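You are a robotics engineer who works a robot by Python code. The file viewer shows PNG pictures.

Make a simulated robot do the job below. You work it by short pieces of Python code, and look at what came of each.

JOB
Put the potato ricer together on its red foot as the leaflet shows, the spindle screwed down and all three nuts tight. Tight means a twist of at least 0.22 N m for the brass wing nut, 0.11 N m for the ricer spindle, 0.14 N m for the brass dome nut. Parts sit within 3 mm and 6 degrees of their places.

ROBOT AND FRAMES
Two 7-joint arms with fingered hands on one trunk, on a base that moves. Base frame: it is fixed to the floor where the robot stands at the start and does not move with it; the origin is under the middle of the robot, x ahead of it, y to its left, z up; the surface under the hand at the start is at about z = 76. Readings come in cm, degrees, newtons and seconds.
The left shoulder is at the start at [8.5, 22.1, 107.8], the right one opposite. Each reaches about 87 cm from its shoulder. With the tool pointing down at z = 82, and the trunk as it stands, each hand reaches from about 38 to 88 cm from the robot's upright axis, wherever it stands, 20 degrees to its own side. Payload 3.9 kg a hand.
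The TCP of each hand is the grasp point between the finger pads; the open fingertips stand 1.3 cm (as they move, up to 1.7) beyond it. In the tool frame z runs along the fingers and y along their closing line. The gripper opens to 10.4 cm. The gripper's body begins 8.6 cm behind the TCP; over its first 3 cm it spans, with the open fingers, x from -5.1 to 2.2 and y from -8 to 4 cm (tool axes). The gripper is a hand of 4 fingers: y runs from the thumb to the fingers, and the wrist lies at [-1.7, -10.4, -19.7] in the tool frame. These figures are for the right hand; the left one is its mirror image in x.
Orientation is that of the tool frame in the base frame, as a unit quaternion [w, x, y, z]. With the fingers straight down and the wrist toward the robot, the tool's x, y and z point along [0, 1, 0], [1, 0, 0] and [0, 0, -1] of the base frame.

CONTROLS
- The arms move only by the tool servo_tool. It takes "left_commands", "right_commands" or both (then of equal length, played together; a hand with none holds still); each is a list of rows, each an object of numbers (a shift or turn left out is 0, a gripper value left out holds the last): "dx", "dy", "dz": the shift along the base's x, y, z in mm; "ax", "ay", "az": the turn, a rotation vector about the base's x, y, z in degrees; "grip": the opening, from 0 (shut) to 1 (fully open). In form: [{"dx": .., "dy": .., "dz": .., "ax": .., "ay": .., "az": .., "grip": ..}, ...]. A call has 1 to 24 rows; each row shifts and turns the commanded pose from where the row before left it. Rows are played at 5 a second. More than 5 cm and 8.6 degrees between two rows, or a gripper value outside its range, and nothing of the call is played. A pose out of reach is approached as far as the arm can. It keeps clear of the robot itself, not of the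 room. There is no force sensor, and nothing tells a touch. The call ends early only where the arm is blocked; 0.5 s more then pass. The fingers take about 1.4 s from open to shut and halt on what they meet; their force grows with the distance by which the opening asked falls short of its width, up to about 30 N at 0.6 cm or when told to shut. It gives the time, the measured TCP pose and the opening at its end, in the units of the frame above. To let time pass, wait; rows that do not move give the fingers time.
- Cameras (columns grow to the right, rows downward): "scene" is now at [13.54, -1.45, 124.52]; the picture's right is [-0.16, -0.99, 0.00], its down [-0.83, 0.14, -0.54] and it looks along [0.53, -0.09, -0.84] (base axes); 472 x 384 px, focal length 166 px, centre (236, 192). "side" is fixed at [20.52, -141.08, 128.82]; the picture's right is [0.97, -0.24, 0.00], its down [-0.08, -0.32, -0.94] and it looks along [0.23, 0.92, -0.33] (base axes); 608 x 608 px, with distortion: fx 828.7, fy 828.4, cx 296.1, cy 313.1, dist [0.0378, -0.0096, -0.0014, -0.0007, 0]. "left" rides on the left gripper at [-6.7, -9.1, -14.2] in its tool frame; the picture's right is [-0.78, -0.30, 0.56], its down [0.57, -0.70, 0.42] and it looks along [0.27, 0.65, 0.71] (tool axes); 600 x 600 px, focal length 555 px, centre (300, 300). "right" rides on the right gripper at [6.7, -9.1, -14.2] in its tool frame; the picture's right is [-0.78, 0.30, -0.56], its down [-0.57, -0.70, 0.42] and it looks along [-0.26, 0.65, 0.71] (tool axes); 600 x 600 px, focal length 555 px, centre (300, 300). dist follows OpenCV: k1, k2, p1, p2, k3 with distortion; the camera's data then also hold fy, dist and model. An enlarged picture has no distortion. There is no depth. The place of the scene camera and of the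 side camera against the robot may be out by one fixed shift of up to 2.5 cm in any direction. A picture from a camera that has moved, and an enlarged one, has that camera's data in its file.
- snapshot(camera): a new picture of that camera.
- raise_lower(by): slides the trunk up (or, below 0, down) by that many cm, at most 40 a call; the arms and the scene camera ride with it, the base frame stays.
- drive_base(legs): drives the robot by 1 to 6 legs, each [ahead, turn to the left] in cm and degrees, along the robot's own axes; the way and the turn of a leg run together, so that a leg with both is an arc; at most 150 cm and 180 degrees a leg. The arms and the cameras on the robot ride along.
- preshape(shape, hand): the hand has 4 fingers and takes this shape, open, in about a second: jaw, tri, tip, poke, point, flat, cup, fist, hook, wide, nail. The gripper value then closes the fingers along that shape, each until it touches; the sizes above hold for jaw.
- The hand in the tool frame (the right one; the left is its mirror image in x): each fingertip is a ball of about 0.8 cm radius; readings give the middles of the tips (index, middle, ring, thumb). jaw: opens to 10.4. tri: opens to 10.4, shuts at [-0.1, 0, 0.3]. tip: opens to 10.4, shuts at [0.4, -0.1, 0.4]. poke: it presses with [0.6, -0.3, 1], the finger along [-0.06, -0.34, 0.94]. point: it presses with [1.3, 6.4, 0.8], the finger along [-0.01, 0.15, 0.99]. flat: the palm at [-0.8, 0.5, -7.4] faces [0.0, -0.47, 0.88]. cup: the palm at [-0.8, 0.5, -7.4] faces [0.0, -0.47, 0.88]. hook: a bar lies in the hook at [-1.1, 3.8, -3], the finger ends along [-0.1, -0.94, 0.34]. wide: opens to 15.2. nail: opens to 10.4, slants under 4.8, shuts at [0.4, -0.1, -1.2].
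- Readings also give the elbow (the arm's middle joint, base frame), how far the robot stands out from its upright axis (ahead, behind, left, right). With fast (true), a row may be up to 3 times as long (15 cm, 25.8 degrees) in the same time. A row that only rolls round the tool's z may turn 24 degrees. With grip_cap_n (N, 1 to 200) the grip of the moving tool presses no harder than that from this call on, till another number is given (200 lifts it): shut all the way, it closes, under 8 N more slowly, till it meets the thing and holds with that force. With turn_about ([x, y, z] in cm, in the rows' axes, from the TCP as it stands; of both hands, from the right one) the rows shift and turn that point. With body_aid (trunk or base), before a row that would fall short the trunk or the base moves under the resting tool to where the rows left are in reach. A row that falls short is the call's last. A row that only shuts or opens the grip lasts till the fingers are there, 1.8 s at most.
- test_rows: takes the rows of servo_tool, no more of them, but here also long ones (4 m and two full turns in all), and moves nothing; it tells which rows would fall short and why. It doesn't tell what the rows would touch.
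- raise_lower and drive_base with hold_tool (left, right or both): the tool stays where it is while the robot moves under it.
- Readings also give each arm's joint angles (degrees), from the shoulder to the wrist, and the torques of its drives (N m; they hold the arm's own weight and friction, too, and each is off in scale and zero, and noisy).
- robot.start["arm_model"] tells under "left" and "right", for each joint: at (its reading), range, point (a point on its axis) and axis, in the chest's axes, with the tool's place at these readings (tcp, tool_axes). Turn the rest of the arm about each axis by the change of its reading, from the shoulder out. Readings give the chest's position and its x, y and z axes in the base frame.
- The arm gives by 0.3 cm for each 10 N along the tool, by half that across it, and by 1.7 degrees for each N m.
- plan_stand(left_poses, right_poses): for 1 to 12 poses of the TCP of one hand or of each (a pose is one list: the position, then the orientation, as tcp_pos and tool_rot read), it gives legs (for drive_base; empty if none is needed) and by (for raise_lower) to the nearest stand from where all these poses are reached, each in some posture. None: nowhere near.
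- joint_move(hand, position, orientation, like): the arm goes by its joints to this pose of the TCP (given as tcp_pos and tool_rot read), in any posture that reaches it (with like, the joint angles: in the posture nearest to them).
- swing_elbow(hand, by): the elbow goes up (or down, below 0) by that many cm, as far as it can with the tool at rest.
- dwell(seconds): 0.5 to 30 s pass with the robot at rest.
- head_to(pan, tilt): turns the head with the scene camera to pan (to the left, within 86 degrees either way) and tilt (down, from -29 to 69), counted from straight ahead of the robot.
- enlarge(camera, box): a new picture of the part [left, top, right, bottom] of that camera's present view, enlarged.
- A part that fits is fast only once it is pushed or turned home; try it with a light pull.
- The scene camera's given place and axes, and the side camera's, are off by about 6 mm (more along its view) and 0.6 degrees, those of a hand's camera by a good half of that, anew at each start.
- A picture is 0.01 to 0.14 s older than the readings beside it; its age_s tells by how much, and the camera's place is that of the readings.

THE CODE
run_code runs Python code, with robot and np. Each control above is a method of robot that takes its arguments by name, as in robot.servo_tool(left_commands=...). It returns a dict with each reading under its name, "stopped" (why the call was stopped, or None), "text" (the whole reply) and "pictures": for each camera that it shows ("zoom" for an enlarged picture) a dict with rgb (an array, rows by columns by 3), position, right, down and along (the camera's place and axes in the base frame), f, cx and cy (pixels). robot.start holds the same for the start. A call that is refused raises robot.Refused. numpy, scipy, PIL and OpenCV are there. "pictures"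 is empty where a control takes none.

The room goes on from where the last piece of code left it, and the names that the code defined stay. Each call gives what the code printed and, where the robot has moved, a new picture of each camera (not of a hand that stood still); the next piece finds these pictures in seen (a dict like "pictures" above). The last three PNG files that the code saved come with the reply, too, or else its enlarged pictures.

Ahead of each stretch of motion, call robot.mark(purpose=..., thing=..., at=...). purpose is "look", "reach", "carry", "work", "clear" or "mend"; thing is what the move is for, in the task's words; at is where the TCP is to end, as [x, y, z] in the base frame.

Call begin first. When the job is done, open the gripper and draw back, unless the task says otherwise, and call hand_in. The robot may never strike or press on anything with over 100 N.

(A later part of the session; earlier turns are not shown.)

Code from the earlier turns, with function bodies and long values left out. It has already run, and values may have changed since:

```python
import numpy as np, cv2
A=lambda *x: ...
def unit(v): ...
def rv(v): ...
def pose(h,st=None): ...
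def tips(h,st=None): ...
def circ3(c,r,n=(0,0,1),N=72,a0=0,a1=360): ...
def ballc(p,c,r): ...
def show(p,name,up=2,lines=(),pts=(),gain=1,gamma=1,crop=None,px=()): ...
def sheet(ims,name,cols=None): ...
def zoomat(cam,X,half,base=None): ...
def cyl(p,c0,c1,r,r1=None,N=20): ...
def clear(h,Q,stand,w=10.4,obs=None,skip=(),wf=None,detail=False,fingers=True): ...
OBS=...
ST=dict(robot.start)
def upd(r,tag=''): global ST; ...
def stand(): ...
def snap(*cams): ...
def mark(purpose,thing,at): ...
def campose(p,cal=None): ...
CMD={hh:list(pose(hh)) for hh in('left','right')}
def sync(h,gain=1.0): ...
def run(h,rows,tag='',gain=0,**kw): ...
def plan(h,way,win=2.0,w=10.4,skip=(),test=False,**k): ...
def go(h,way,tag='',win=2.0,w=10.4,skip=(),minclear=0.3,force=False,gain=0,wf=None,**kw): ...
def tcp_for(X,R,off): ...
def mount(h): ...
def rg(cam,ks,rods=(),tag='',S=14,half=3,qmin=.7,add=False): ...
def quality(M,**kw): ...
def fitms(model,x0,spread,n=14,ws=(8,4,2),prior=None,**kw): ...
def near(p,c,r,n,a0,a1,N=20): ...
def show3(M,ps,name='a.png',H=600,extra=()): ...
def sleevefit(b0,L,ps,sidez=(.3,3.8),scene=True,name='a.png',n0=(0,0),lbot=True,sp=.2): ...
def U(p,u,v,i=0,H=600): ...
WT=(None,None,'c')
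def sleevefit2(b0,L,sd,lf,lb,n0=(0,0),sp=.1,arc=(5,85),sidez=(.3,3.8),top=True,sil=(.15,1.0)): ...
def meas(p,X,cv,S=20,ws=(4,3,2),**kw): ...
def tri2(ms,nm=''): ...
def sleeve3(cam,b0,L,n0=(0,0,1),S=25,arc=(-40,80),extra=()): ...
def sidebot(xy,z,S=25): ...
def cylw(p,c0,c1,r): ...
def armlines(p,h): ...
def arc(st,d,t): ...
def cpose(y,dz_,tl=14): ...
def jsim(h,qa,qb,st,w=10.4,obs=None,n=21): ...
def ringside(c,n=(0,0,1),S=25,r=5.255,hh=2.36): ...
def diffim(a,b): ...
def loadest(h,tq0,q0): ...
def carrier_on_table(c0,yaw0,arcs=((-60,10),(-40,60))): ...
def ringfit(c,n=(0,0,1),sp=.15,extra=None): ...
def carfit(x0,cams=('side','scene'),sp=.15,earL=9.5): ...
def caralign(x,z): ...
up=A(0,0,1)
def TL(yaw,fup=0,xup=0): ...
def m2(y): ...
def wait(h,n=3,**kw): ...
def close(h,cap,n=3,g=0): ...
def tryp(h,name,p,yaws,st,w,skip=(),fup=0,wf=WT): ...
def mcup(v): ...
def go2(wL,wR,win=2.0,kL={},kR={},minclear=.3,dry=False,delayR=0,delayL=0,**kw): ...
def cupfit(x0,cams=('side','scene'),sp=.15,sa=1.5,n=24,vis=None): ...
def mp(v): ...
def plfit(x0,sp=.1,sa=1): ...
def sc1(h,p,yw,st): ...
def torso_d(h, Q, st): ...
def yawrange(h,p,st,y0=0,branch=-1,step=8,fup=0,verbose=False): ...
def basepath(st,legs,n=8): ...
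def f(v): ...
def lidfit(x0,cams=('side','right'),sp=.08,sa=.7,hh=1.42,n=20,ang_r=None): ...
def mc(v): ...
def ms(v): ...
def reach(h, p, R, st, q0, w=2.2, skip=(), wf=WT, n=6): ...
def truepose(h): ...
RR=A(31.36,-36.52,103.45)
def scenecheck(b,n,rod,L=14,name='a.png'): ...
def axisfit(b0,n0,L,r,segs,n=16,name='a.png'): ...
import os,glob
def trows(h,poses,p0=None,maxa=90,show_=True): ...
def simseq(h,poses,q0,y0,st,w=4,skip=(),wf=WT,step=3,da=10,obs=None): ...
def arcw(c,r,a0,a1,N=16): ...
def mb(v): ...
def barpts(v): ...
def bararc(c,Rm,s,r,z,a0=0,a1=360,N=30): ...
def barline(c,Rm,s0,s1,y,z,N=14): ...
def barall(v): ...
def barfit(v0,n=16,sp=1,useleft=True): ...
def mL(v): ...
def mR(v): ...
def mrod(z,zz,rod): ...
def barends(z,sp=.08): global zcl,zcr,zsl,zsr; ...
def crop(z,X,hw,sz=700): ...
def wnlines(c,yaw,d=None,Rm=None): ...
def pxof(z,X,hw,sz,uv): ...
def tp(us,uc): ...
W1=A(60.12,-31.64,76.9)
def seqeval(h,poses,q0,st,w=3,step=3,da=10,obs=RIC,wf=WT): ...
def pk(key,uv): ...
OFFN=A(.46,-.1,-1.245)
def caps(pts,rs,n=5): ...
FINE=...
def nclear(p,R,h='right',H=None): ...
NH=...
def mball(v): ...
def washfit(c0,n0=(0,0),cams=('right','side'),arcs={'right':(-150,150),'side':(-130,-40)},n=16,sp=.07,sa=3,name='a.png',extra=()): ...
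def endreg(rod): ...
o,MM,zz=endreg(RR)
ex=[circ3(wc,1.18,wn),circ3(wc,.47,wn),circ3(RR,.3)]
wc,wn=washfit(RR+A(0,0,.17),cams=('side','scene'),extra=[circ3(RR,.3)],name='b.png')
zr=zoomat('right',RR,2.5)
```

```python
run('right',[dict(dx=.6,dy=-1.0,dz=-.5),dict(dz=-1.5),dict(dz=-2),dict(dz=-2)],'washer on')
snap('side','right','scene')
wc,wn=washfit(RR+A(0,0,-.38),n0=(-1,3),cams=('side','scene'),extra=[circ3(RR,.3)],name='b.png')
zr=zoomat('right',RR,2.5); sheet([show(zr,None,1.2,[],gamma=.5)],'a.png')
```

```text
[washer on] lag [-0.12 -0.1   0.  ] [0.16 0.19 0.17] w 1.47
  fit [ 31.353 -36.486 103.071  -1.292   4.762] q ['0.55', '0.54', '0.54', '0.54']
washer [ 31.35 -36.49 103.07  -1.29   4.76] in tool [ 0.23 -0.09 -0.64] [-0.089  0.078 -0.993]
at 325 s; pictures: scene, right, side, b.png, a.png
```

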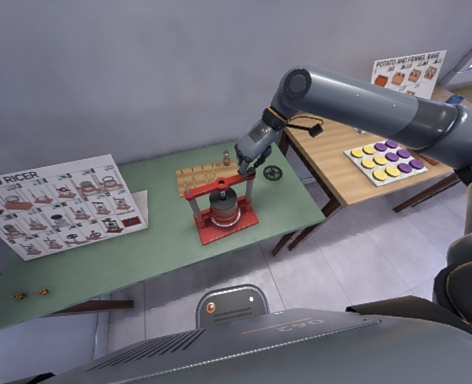

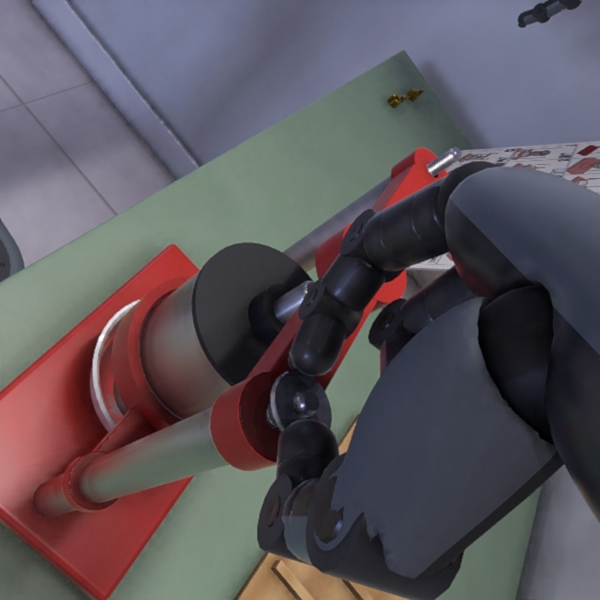

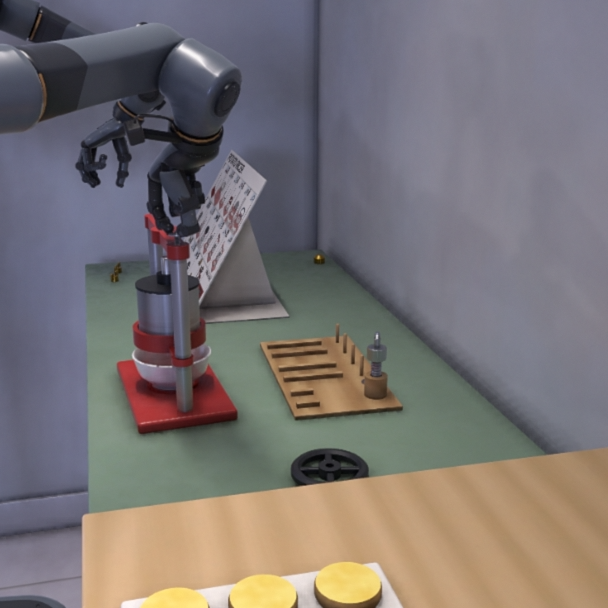

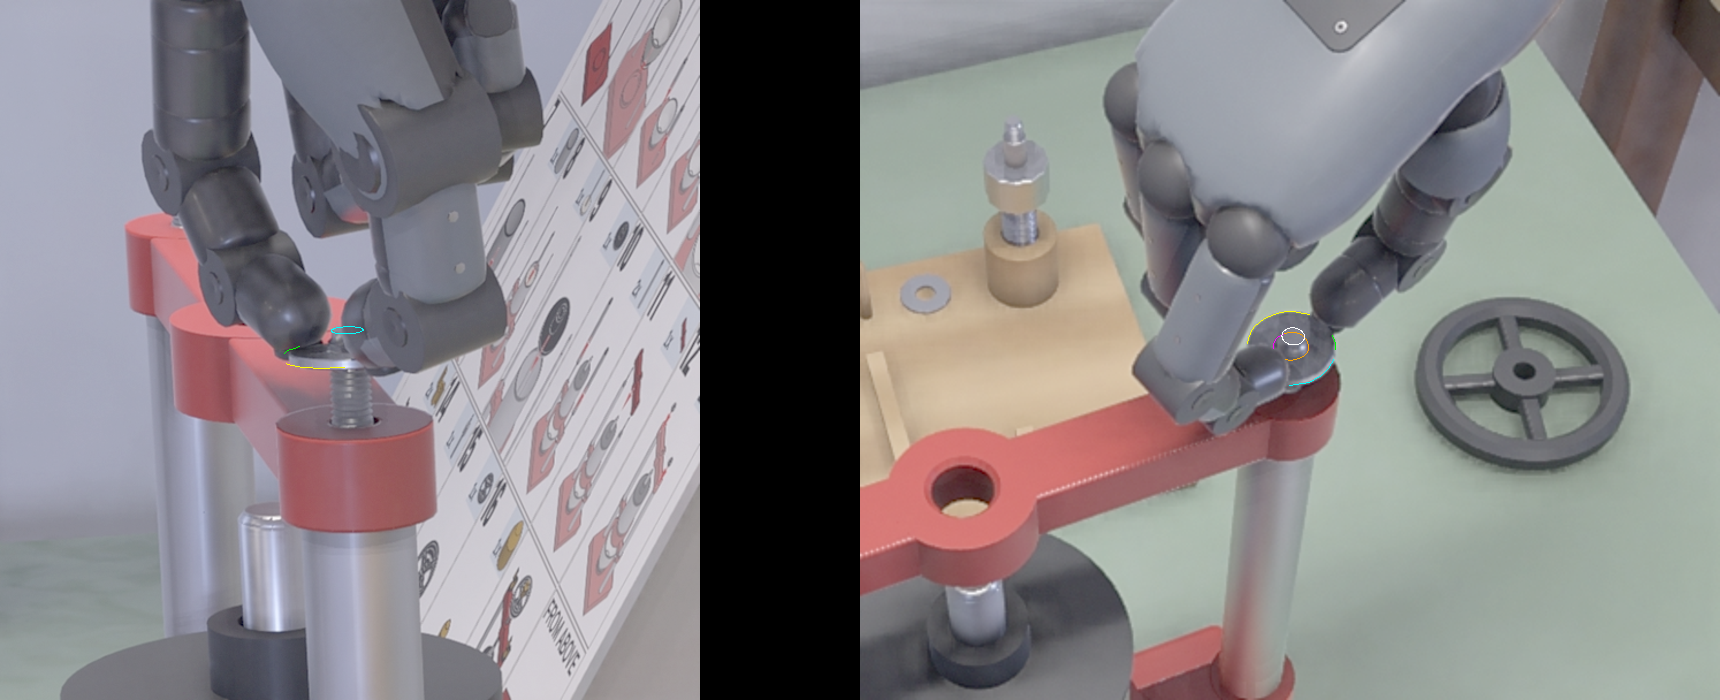

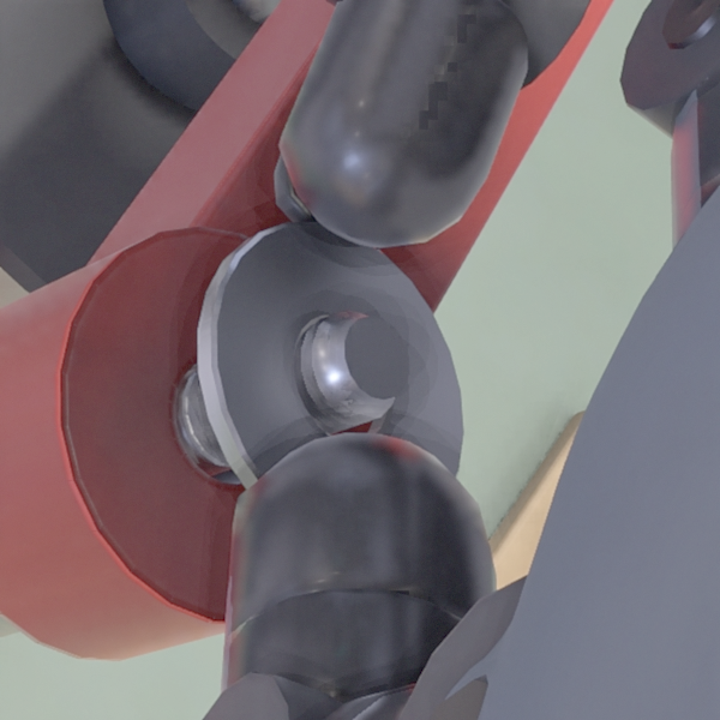

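```python
run('right',[dict(dz=-3),dict(dz=-4),dict(dz=-2.5),dict(dz=-1.3)],'washer down')
mark('clear','washer',CMD['right'][0]+A(0,0,4))
run('right',[dict(grip=.33)],'open')
run('right',[dict(dz=6),dict(dz=14),dict(dz=16),dict(dz=8)],'up')
snap('side','right','scene')
zs=zoomat('side',RR-A(0,0,1.6),2.5); zr=zoomat('right',RR-A(0,0,1.6),2.5)
ex=[circ3(A(RR[0],RR[1],101.81),1.18)]
sheet([show(z,None,1.2,ex,gamma=.55) for z in(zs,zr)],'a.png')
st=stand(); qR=np.array(ST['right_joint angles']); qL=np.array(ST['left_joint angles']); R1w=TL(32,1,-6); pw1=tcp_for(W1+A(0,0,.78),R1w,OFFN)
for d in (14,17,20,23):
    s=arc(st,d,0); s=(s[0],s[1],s[2],124.2)
    r,q=seqeval('right',[(pw1+A(-1,0,12),R1w),(pw1,R1w)],qR,s); c,k=clear('left',[qL],s,4,None,(),WT)
    print(d,r.round(1).tolist(),q.round(),'left',c.round(1),k,np.round(s,1))
```

```text
[washer down] lag [-0.14  0.02  0.14] [0.16 0.19 0.17] w 1.46
  [open] lag [-0.15  0.03  0.14] [0.16 0.19 0.17] w 3.53
  [up] lag [-0.22 -0.02  0.07] [0.16 0.19 0.17] w 3.55
14 [[0.0, 6.3, 24.1], [0.0, 4.6, 45.6]] [ 42.  34. -72.  82.  28. -37.  32.] left [1.3] ['support'] [  1.3 -19.2  -8.6 124.2]
17 [[0.0, 6.7, 21.8], [0.0, 5.4, 39.3]] [ 39.  37. -72.  89.  23. -39.  36.] left [0.5] ['support'] [  4.2 -19.7  -8.6 124.2]
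20 [[0.0, 7.0, 18.9], [0.0, 6.0, 33.5]] [ 35.  40. -72.  95.  18. -41.  39.] left [-0.2] ['support'] [  7.2 -20.1  -8.6 124.2]
23 [[0.0, 7.3, 15.4], [0.0, 6.5, 28.2]] [ 32.  42. -72. 100.  14. -43.  42.] left [-1.1] ['leaflet'] [ 10.2 -20.6  -8.6 124.2]
at 329 s; pictures: scene, right, side, a.png
```

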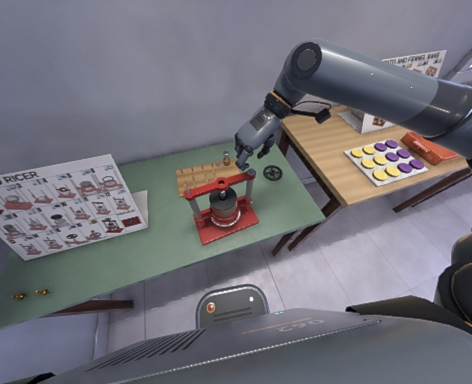

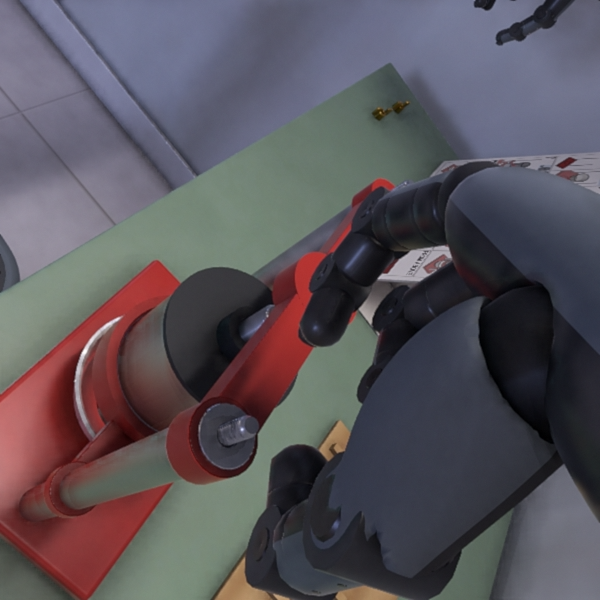

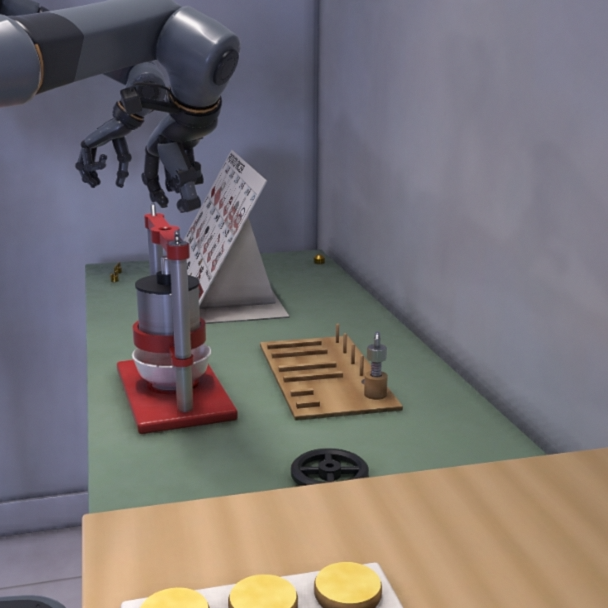

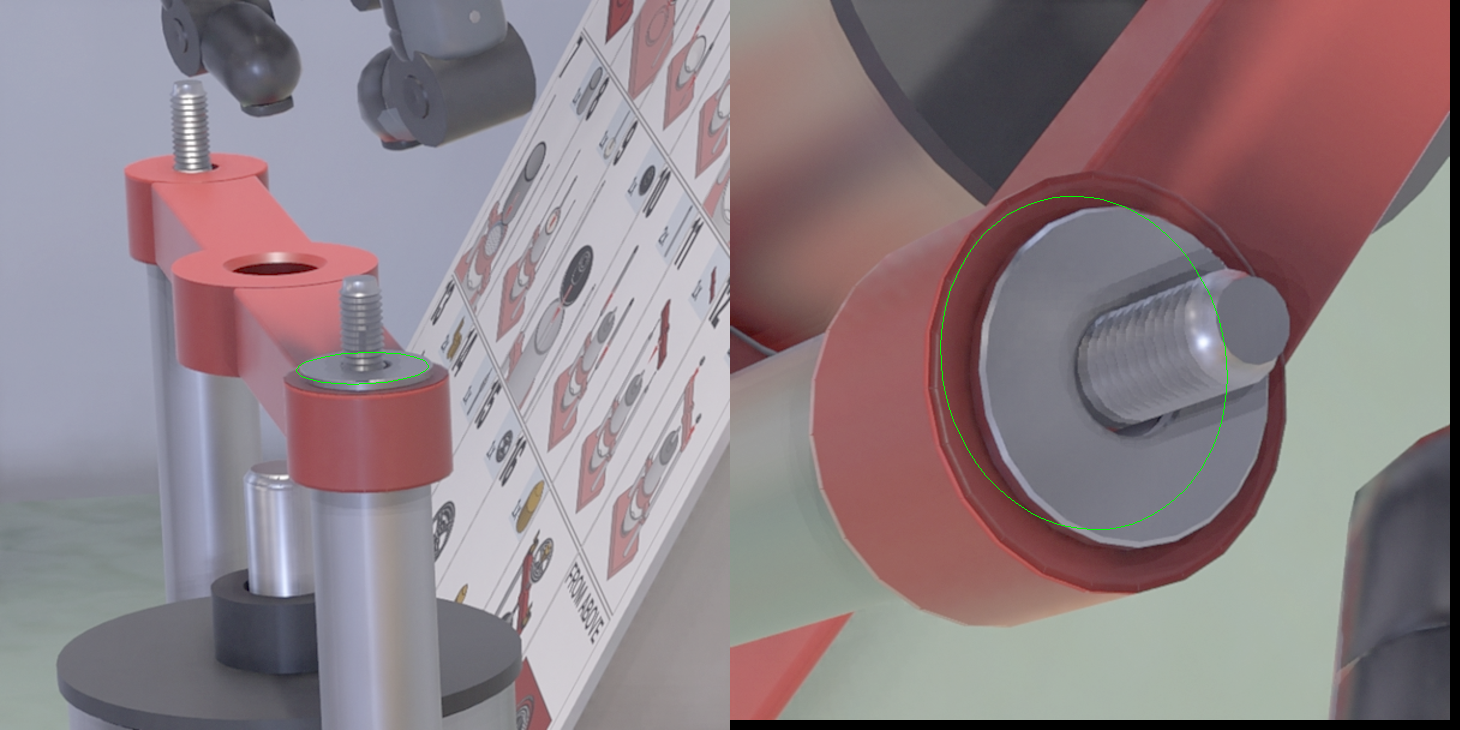

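```python
s=arc(st,13,0); s=(s[0],s[1],s[2],124.2); print(clear('left',[qL],s,4,None,('support',),WT))
mark('reach','washer',pw1)
p_before={h:[CMD[h][0].copy(),CMD[h][1].copy()] for h in CMD}
r=upd(robot.drive_base(legs=[[13,0]]),'drive'); print(r['stopped'],stand())
sync('left'); sync('right'); print(CMD['right'][0]-p_before['right'][0],CMD['left'][0]-p_before['left'][0])
p,R=CMD['right']
offv=R1w[:,0]*0.35; offv[2]=0
way=[dict(p=A(53,-35,100),R=TL(68,1,-6)),dict(p=pw1+offv+A(0,0,12),R=R1w),dict(p=pw1+offv+A(0,0,7.0),R=R1w,v=2)]
print([nclear(pw1+offv+A(0,0,z),R1w) for z in (12,9,7,6,5,4,3,2,1,0)])
rows,out=plan('right',way,w=3.5,wf=(None,'c','c'),skip=('spindle',),test=True)
```

```text
(array([7.551]), ['leaflet'])
None (0.33499999999999996, -19.23, np.float64(-8.73135129865358), 124.2)
[12.273 -2.022  0.265] [12.53 -1.91  0.  ]
[(3.4, 'stem'), (1.93, 'stem'), (1.04, 'head'), (0.94, 'head'), (0.94, 'head'), (0.74, 'head'), (0.39, 'head'), (0.18, 'head'), (0.18, 'head'), (0.28, 'head')]
sim: rows 14 min clear 2.5 peg3 at row 14.0 end clear 2.5 peg3 min margin 24 max err 0.01 q end [ 47.  39. -69.  92.  34. -45.  31.] 
test: every row is in reach
at 330 s; pictures: scene, right, left, side
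```

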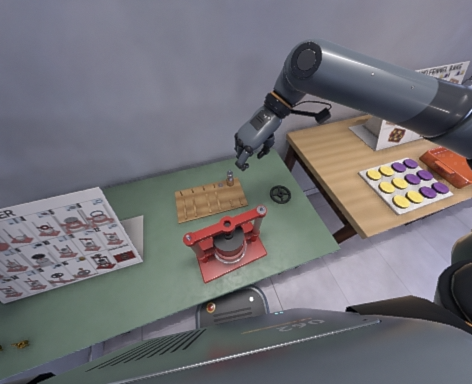

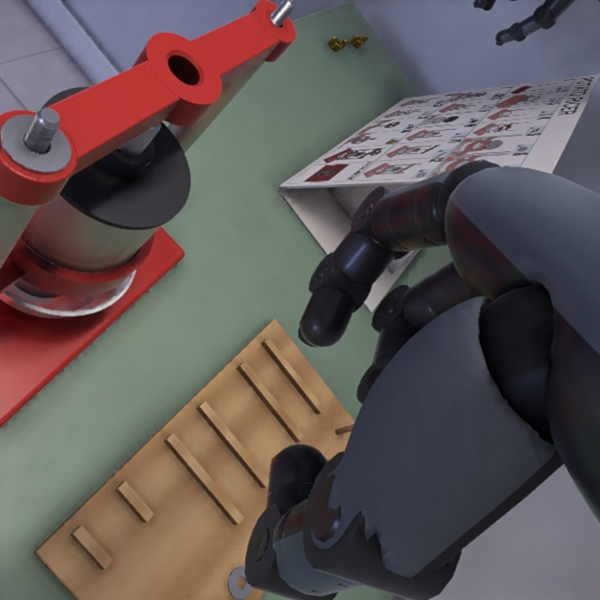

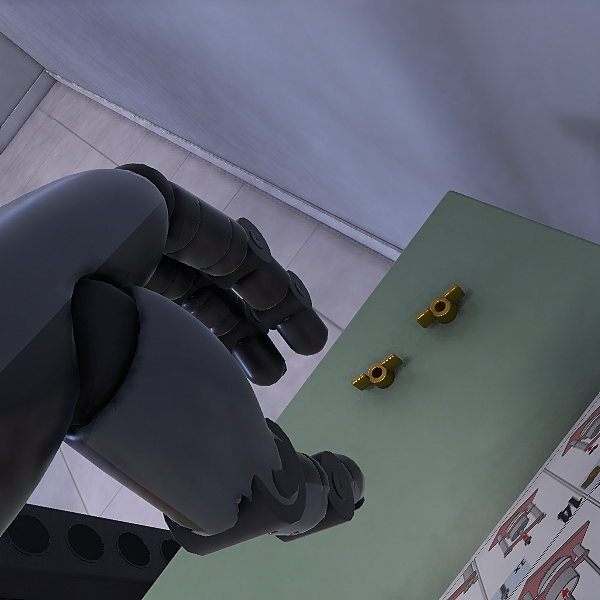

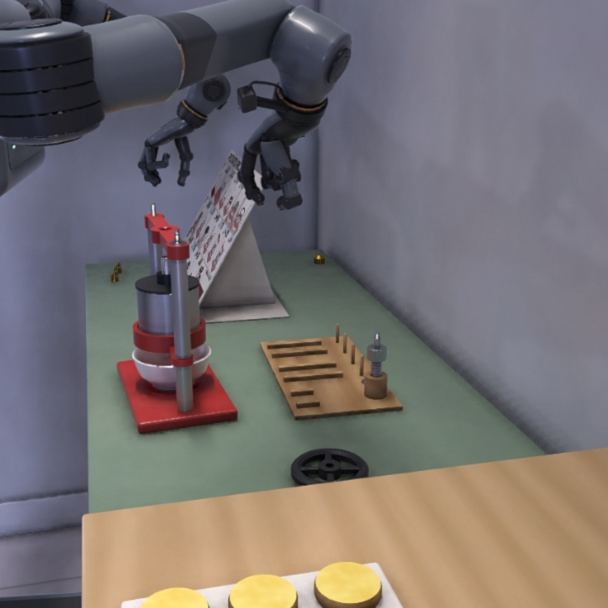

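```python
go('right',way,'over w1',w=3.5,wf=(None,'c','c'),skip=('spindle',))
snap('side','right','scene')
ob=rg('right',['w1'],tag='over w1',qmin=.5)
pt,Rt=pose('right'); T=tips('right'); pt2,Rt2=truepose('right'); print(pt,pt2,CMD['right'][0],((T-pt)@Rt).round(2))
zs=zoomat('side',A(59.8,-33,85),6); zc=zoomat('scene',A(59.8,-33,83),8); zr=zoomat('right',A(59.8,-33,80),6)
X=pt+NH[:,:3]@Rt.T; sel=[0,4,9,15,19,24,30,45,49]
ex=[circ3(A(59.55,-36.15,z),r_) for z,r_ in((84.35,1.44),(82.6,1.44),(79.9,1.75))]+[circ3(A(60.12,-31.64,77.05),1.18)]
sheet([show(z,None,600/z['rgb'].shape[0],[ballc(z,X[i],NH[i,3]) for i in sel]+ex,gamma=.55,crop=(44,0,428,384) if z is zc else None) for z in(zs,zc,zr)],'a.png')
```

```text
sim: rows 14 min clear 2.5 peg3 at row 14.0 end clear 2.5 peg3 min margin 24 max err 0.01 q end [ 47.  39. -69.  92.  34. -45.  31.] 
  [over w1] lag [ 0.08 -0.23 -0.19] [0.11 0.08 0.46] w 3.55
   right w1 [0.07 0.04 0.04] q0.8;
  view right [-0.033  0.048 -0.02  -0.045 -0.032 -0.001] worst 0.3 sigma
[ 60.43 -32.01  83.3 ] [ 60.37  -32.048  83.265] [ 60.35  -31.779  83.492] [[ 0.96  2.4  -1.17]
 [-1.03 -0.4  -4.61]
 [-3.04 -0.71 -5.45]
 [ 0.13 -2.66 -1.41]]
at 334 s; pictures: scene, right, side, a.png
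```

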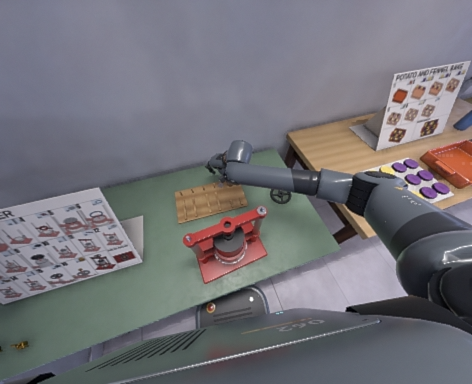

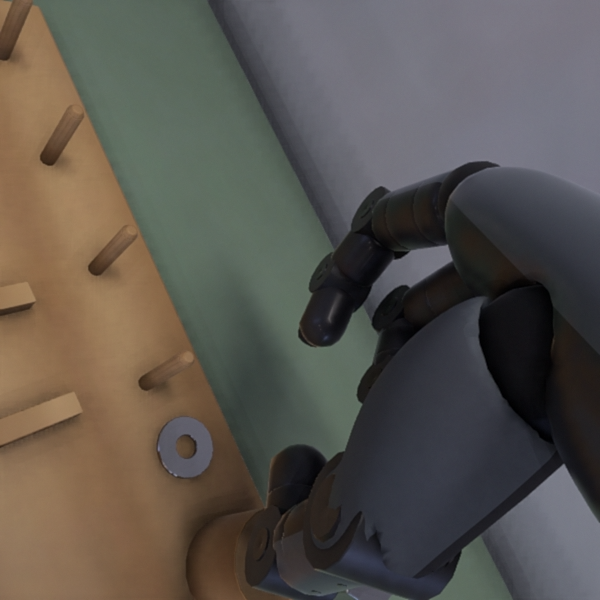

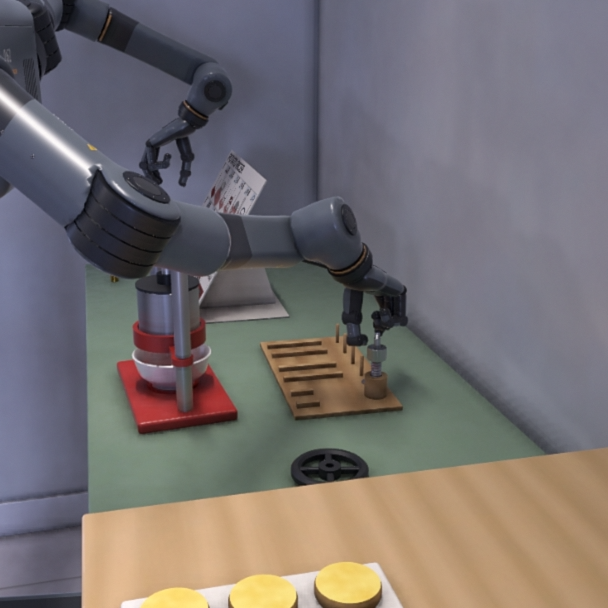

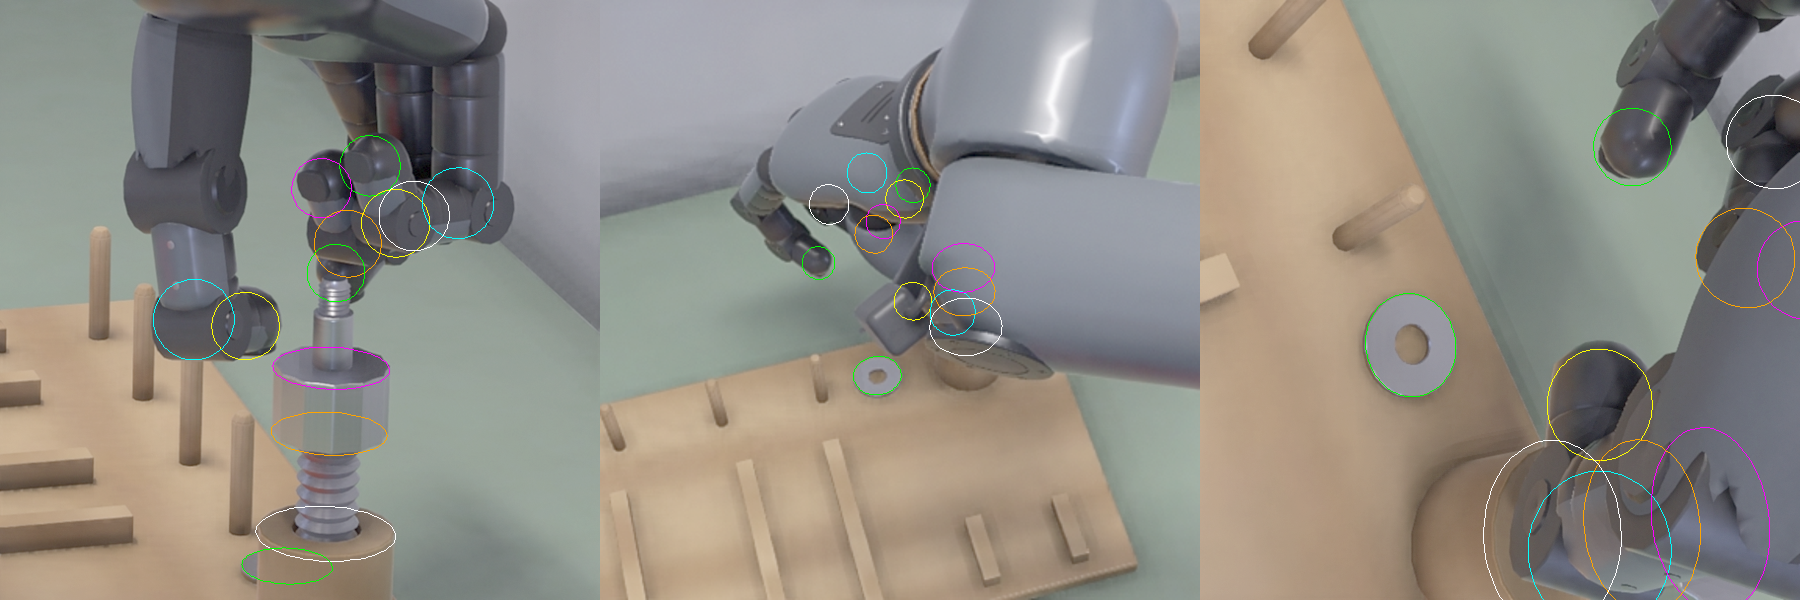

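```python
CMD['right']=[A(60.38,-32.03,83.29),rv(A(.1,.08,.3))@CMD['right'][1]]
zr=zoomat('right',A(59.5,-35.5,77),3); zs=zoomat('side',A(59.55,-36.15,81),6)
def mh(v): 
    c=A(v[0],v[1],76.88); return [(zr,arcw(c,v[2],95,190)),(zs,near(zs,c,v[2],up,-70,70,16)),(zs,near(zs,c+A(0,0,v[3]),v[2]-.03,up,-70,70,16))]+[(zs,l) for l in cyl(zs,c+A(0,0,.3),c+A(0,0,2.7),v[2])]
x=fitms(mh,[59.58,-36.25,1.75,3.0],[.06,.1,.03,.05],n=12)
def mhd(v):
    c=A(v[0],v[1],82.6); return [(zs,l) for l in cyl(zs,c+A(0,0,.2),c+A(0,0,1.6),1.45)]
x2=fitms(lambda v:mhd([v[0],x[1]]),[59.6],[.05],n=5)
show3(mh(x)+mhd([x2[0],x[1]]),[zr,zs])
hx,hy=x[:2]; FINE.update({'holder':('c',hx,hy,76.8,76.88+x[3],x[2]),'thread':('c',x2[0],hy,79.9,82.6,.77),'head':('c',x2[0],hy,82.6,84.35,1.46),'stem':('c',x2[0],hy,84.3,86.6,.5)})
for y in (30,32,34,36):
  R_=TL(y,1,-6); p_=tcp_for(W1+A(0,0,.78),R_,A(.42,-.15,-1.245))
  for ox,oy in((0,0),(.2,.4),(.3,.5)):
    o_=R_@A(ox,oy,0); o_[2]=0
    print(y,ox,oy,[nclear(p_+o_*min(1,z/.8)+A(0,0,z),R_)[0] for z in (6,5,4,3,2.5,2,1.5,1,.5,0)],nclear(p_,R_))
```

```text
fit [ 59.493 -36.25    1.67    3.122] q ['0.59', '0.58', '0.58', '0.57']
  fit [59.536] q ['0.45', '0.45', '0.45', '0.45']
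30 0 0 [0.81, 0.81, 0.69, 0.34, 0.17, 0.12, 0.12, 0.12, 0.12, 0.23] (0.23, 'head')
30 0.2 0.4 [0.94, 0.94, 0.98, 0.76, 0.6, 0.56, 0.56, 0.56, 0.4, 0.23] (0.23, 'head')
30 0.3 0.5 [1.03, 1.03, 1.05, 0.89, 0.73, 0.69, 0.69, 0.69, 0.48, 0.23] (0.23, 'head')
32 0 0 [0.69, 0.69, 0.75, 0.43, 0.25, 0.21, 0.21, 0.21, 0.21, 0.31] (0.31, 'head')
32 0.2 0.4 [0.83, 0.83, 0.85, 0.85, 0.68, 0.61, 0.6, 0.6, 0.48, 0.31] (0.31, 'head')
32 0.3 0.5 [0.91, 0.91, 0.93, 0.97, 0.81, 0.7, 0.67, 0.67, 0.56, 0.31] (0.31, 'head')
34 0 0 [0.56, 0.56, 0.63, 0.52, 0.34, 0.3, 0.3, 0.3, 0.3, 0.32] (0.32, 'holder')
34 0.2 0.4 [0.71, 0.71, 0.72, 0.89, 0.64, 0.5, 0.47, 0.47, 0.42, 0.32] (0.32, 'holder')
34 0.3 0.5 [0.79, 0.79, 0.8, 0.98, 0.73, 0.59, 0.55, 0.55, 0.47, 0.32] (0.32, 'holder')
36 0 0 [0.44, 0.44, 0.5, 0.61, 0.36, 0.21, 0.2, 0.2, 0.2, 0.2] (0.2, 'holder')
36 0.2 0.4 [0.58, 0.58, 0.6, 0.8, 0.54, 0.39, 0.34, 0.34, 0.29, 0.2] (0.2, 'holder')
36 0.3 0.5 [0.66, 0.66, 0.68, 0.86, 0.63, 0.47, 0.42, 0.42, 0.34, 0.2] (0.2, 'holder')
at 334 s; pictures: a.png
```

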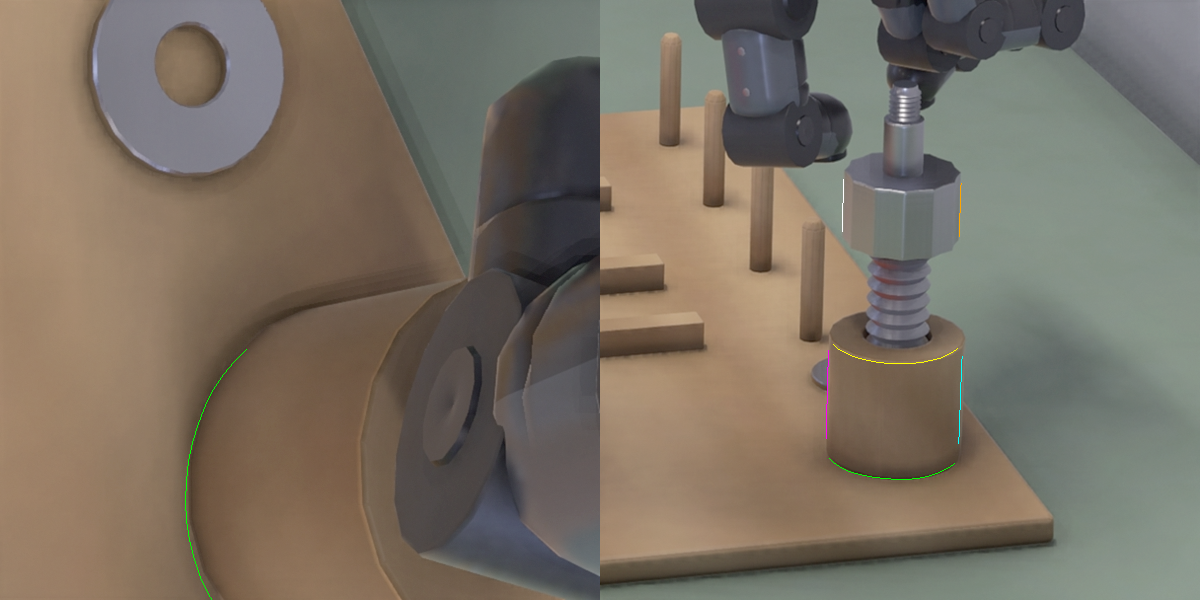

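```python
OFFW=A(.42,-.15,-1.245); R1w=TL(32,1,-6); pw1=tcp_for(W1+A(0,0,.78),R1w,OFFW)
o_=R1w@A(.25,.45,0); o_[2]=0
go('right',[dict(p=pw1+o_+A(0,0,5),R=R1w,v=1.2),dict(p=pw1+o_+A(0,0,1.3),R=R1w,v=1.2),dict(p=pw1+o_*.7+A(0,0,.7),R=R1w,v=.6)],'down w1',w=3.5,wf=(None,'c','c'),skip=('spindle','peg3','board','table'),win=.5)
snap('side','right')
ob=rg('right',['w1'],tag='at w1',qmin=.4)
pt,Rt=pose('right'); T=tips('right'); pt2,Rt2=truepose('right'); print(pt,pt2,CMD['right'][0],'target',pw1); print('washer in tool',(A(60.12,-31.64,77.05)-pt2)@Rt2)
zs=zoomat('side',A(59.6,-33,80.5),5); zr=zoomat('right',W1,3.5)
X=pt+NH[:,:3]@Rt.T; sel=[0,4,30,45,49]
sheet([show(z,None,1.4,[ballc(z,X[i],NH[i,3]) for i in sel]+[circ3(A(60.12,-31.64,77.05),1.18)],gamma=.55) for z in(zs,zr)],'a.png')
```

```text
sim: rows 7 min clear 0.2 spindle at row 7.0 end clear 0.2 spindle min margin 53 max err 0.01 q end [ 43.  33. -71.  81.  30. -38.  30.] 
Traceback (most recent call last):
  File "code245", line 3, in <module>
    go('right',[dict(p=pw1+o_+A(0,0,5),R=R1w,v=1.2),dict(p=pw1+o_+A(0,0,1.3),R=R1w,v=1.2),dict(p=pw1+o_*.7+A(0,0,.7),R=R1w,v=.6)],'down w1',w=3.5,wf=(None,'c','c'),skip=('spindle','peg3','board','table'),win=.5)
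    ~~^^^^^^^^^^^^^^^^^^^^^^^^^^^^^^^^^^^^^^^^^^^^^^^^^^^^^^^^^^^^^^^^^^^^^^^^^^^^^^^^^^^^^^^^^^^^^^^^^^^^^^^^^^^^^^^^^^^^^^^^^^^^^^^^^^^^^^^^^^^^^^^^^^^^^^^^^^^^^^^^^^^^^^^^^^^^^^^^^^^^^^^^^^^^^^^^^^^^^^^^^^^^^
  File "code32", line 29, in go
    if not force and (c.min()<minclear or E.max()>.3): raise RuntimeError('path not clear')
                                                       ^^^^^^^^^^^^^^^^^^^^^^^^^^^^^^^^^^^^
RuntimeError: path not clear
at 334 s; pictures: none, as the robot has not moved
```

```python
OBS['spindle']=('c',59.54,-36.25,76,84.35,1.6); OBS['stud']=('c',59.54,-36.25,84.3,86.6,.5)
go('right',[dict(p=pw1+o_+A(0,0,5),R=R1w,v=1.2),dict(p=pw1+o_+A(0,0,1.3),R=R1w,v=1.2),dict(p=pw1+o_*.7+A(0,0,.7),R=R1w,v=.6)],'down w1',w=3.5,wf=(None,'c','c'),skip=('spindle','stud','peg3','board','table'),win=.5)
snap('side','right')
ob=rg('right',['w1'],tag='at w1',qmin=.4)
pt,Rt=pose('right'); T=tips('right'); pt2,Rt2=truepose('right'); print(pt,pt2,CMD['right'][0],'target',pw1); print('washer in tool',(A(60.12,-31.64,77.05)-pt2)@Rt2)
zs=zoomat('side',A(59.6,-33,80.5),5); zr=zoomat('right',W1,3.5)
X=pt+NH[:,:3]@Rt.T; sel=[0,4,30,45,49]
sheet([show(z,None,1.4,[ballc(z,X[i],NH[i,3]) for i in sel]+[circ3(A(60.12,-31.64,77.05),1.18)],gamma=.55) for z in(zs,zr)],'a.png')
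```

```text
sim: rows 7 min clear 0.5 stud at row 7.0 end clear 0.5 stud min margin 53 max err 0.01 q end [ 43.  33. -71.  81.  30. -38.  30.] 
  [down w1] lag [ 0.25  0.11 -0.15] [-0.07  0.17 -0.07] w 3.55
   right w1 [0.07 0.13 0.04] q0.7;
  view right [-0.007  0.107 -0.025 -0.076 -0.005 -0.001] worst 0.8 sigma
[ 60.98 -31.59  77.04] [ 60.918 -31.704  77.006] [ 60.73  -31.699  77.189] target [ 60.555 -32.014  76.489]
washer in tool [ 0.468 -0.643 -0.102]
at 335 s; pictures: scene, right, side, a.png
```

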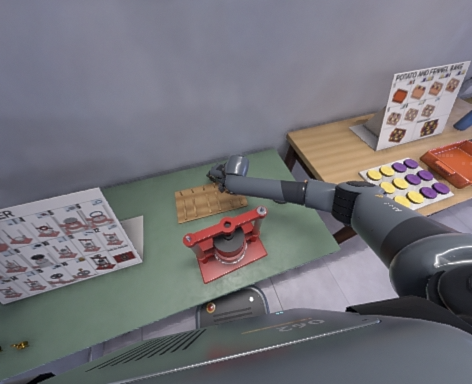

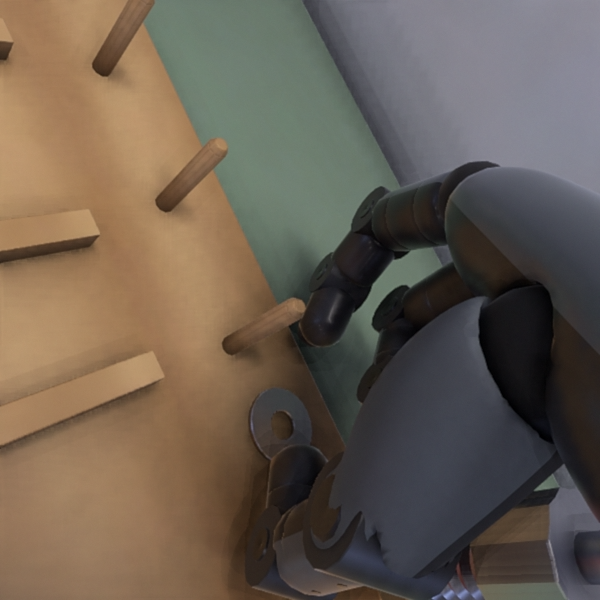

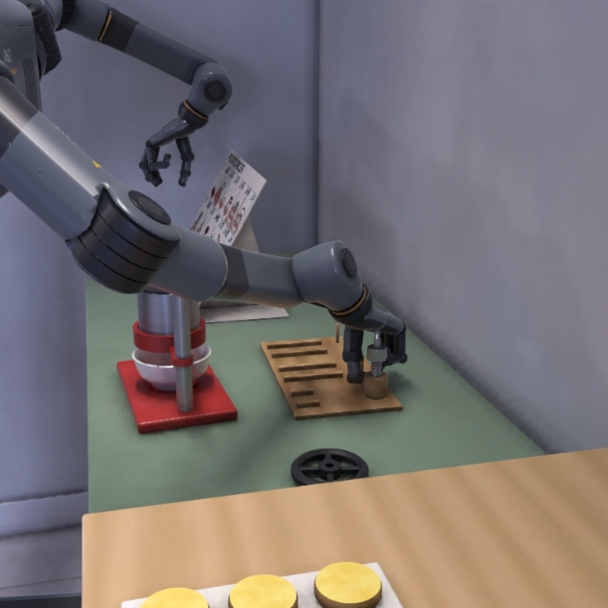

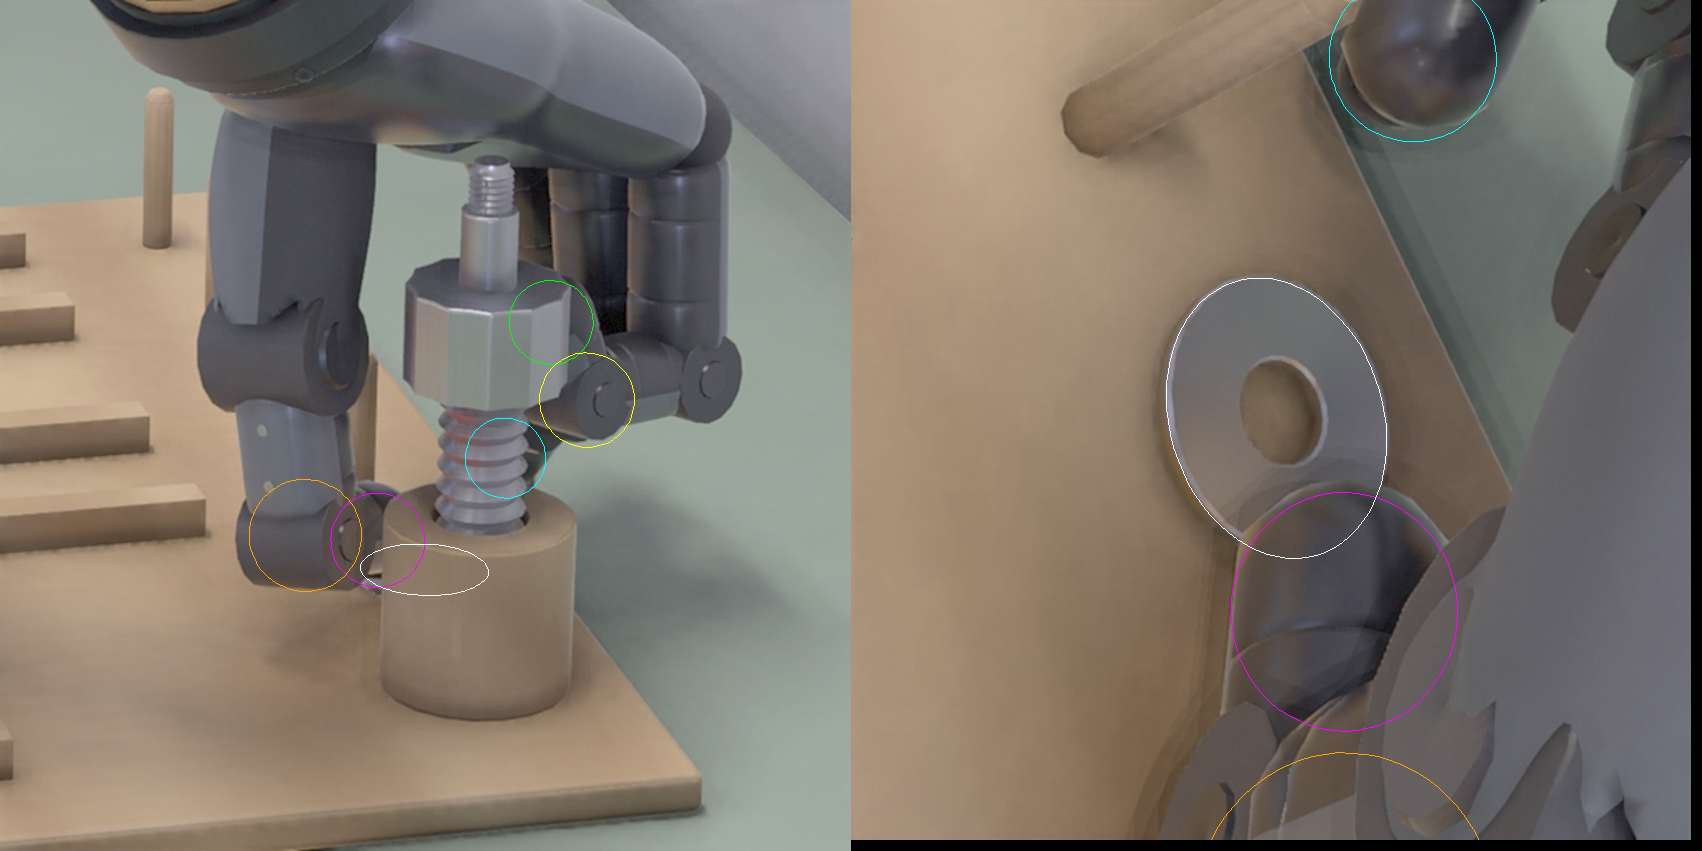

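```python
run('right',[dict(dx=-2.0,dy=-1.8,dz=-2.2),dict(dx=-.6,dy=-.9,dz=-3),dict(dz=-2.4)],'nails down')
z_=pose('right')[0]
close('right',5,n=4)
snap('side','right')
pt,Rt=pose('right'); T=tips('right'); print(z_,pt,T.round(2),((T-pt)@Rt).round(2))
zs=zoomat('side',A(59.6,-33,80.5),5); zr=zoomat('right',W1,2.5)
sheet([show(z,None,1.4,[circ3(A(60.12,-31.64,77.05),1.18)],gamma=.5) for z in(zs,zr)],'a.png')
```

```text
[nails down] lag [0.11 0.22 0.  ] [ 0.03  0.11 -0.06] w 3.56
  [close] lag [0.08 0.21 0.01] [-0.01  0.27 -0.07] w 1.62
[ 60.58 -31.75  76.43] [ 60.55 -31.76  76.44] [[ 61.2  -30.22  77.59]
 [ 60.5  -32.38  81.8 ]
 [ 61.09 -34.25  82.84]
 [ 58.81 -32.68  77.67]] [[ 0.84  1.38 -1.22]
 [-1.05 -0.3  -5.28]
 [-3.04 -0.77 -6.13]
 [ 0.01 -1.95 -1.26]]
at 338 s; pictures: scene, right, side, a.png
```

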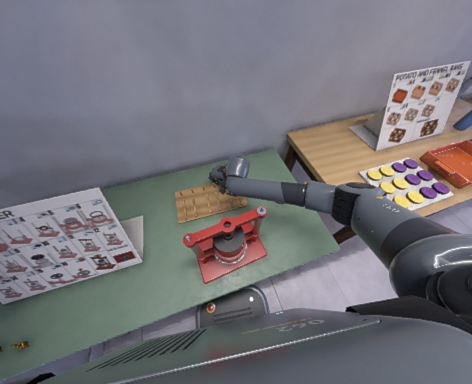

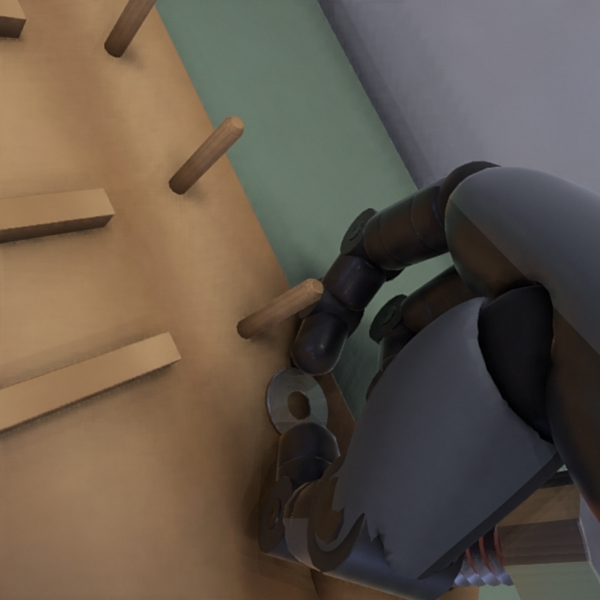

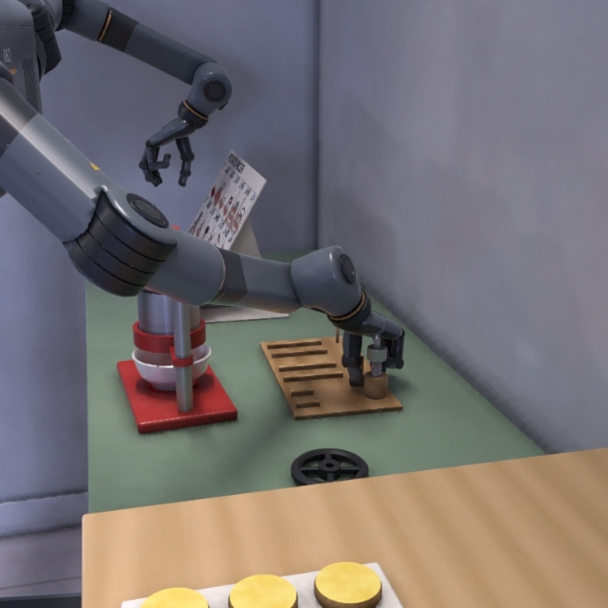

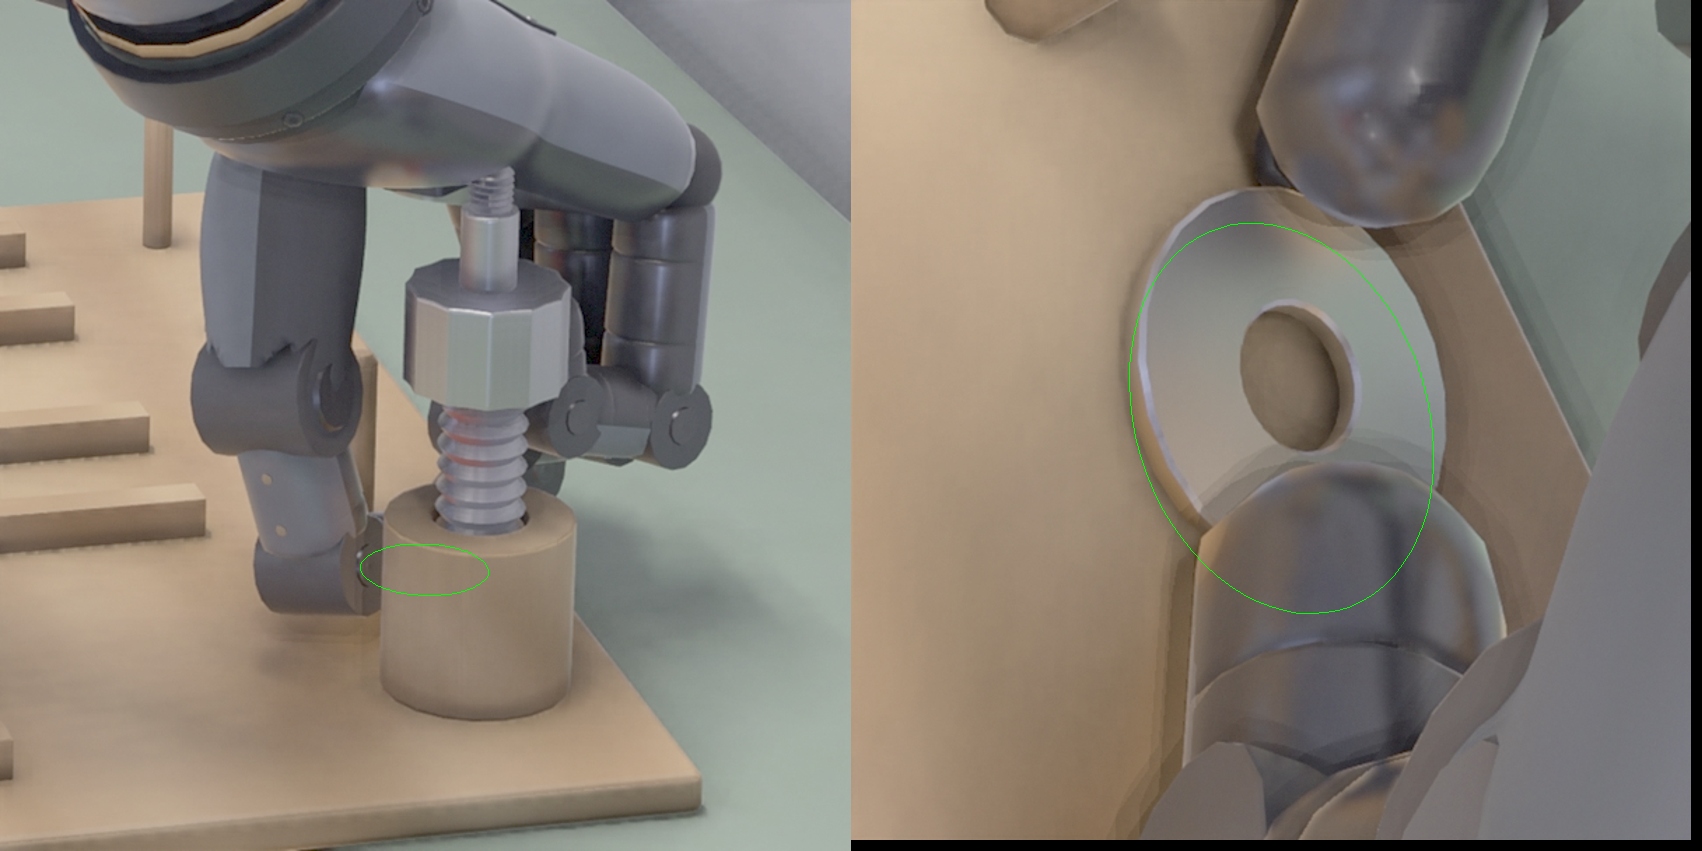

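```python
mark('carry','washer',[29.8,-17.6,104])
run('right',[dict(dz=4,dx=o_[0]*3,dy=o_[1]*3),dict(dz=8,dx=o_[0]*7,dy=o_[1]*7),dict(dz=8),dict(dz=10),dict(dz=12),dict(dz=12)],'lift washer')
snap('side','right','scene')
pt,Rt=pose('right'); T=tips('right'); print(pt,((T-pt)@Rt).round(2))
wc,wn=washfit(pt+Rt@A(.4,-.2,-.63),cams=('right','scene'))
```

```text
[lift washer] lag [0.11 0.12 0.05] [ 0.03  0.11 -0.06] w 1.56
[ 60.83 -31.4   81.88] [[ 0.84  1.3  -1.25]
 [-1.13 -0.26 -5.57]
 [-2.95 -0.53 -6.24]
 [ 0.01 -1.95 -1.26]]
  fit [ 60.677 -31.125  81.942   1.404  -1.515] q ['0.45', '0.45', '0.43', '0.40']
washer [ 60.68 -31.12  81.94   1.4   -1.52] in tool [ 0.31  0.02 -0.09] [-0.138  0.023 -0.99 ]
at 340 s; pictures: scene, right, side, a.png
```

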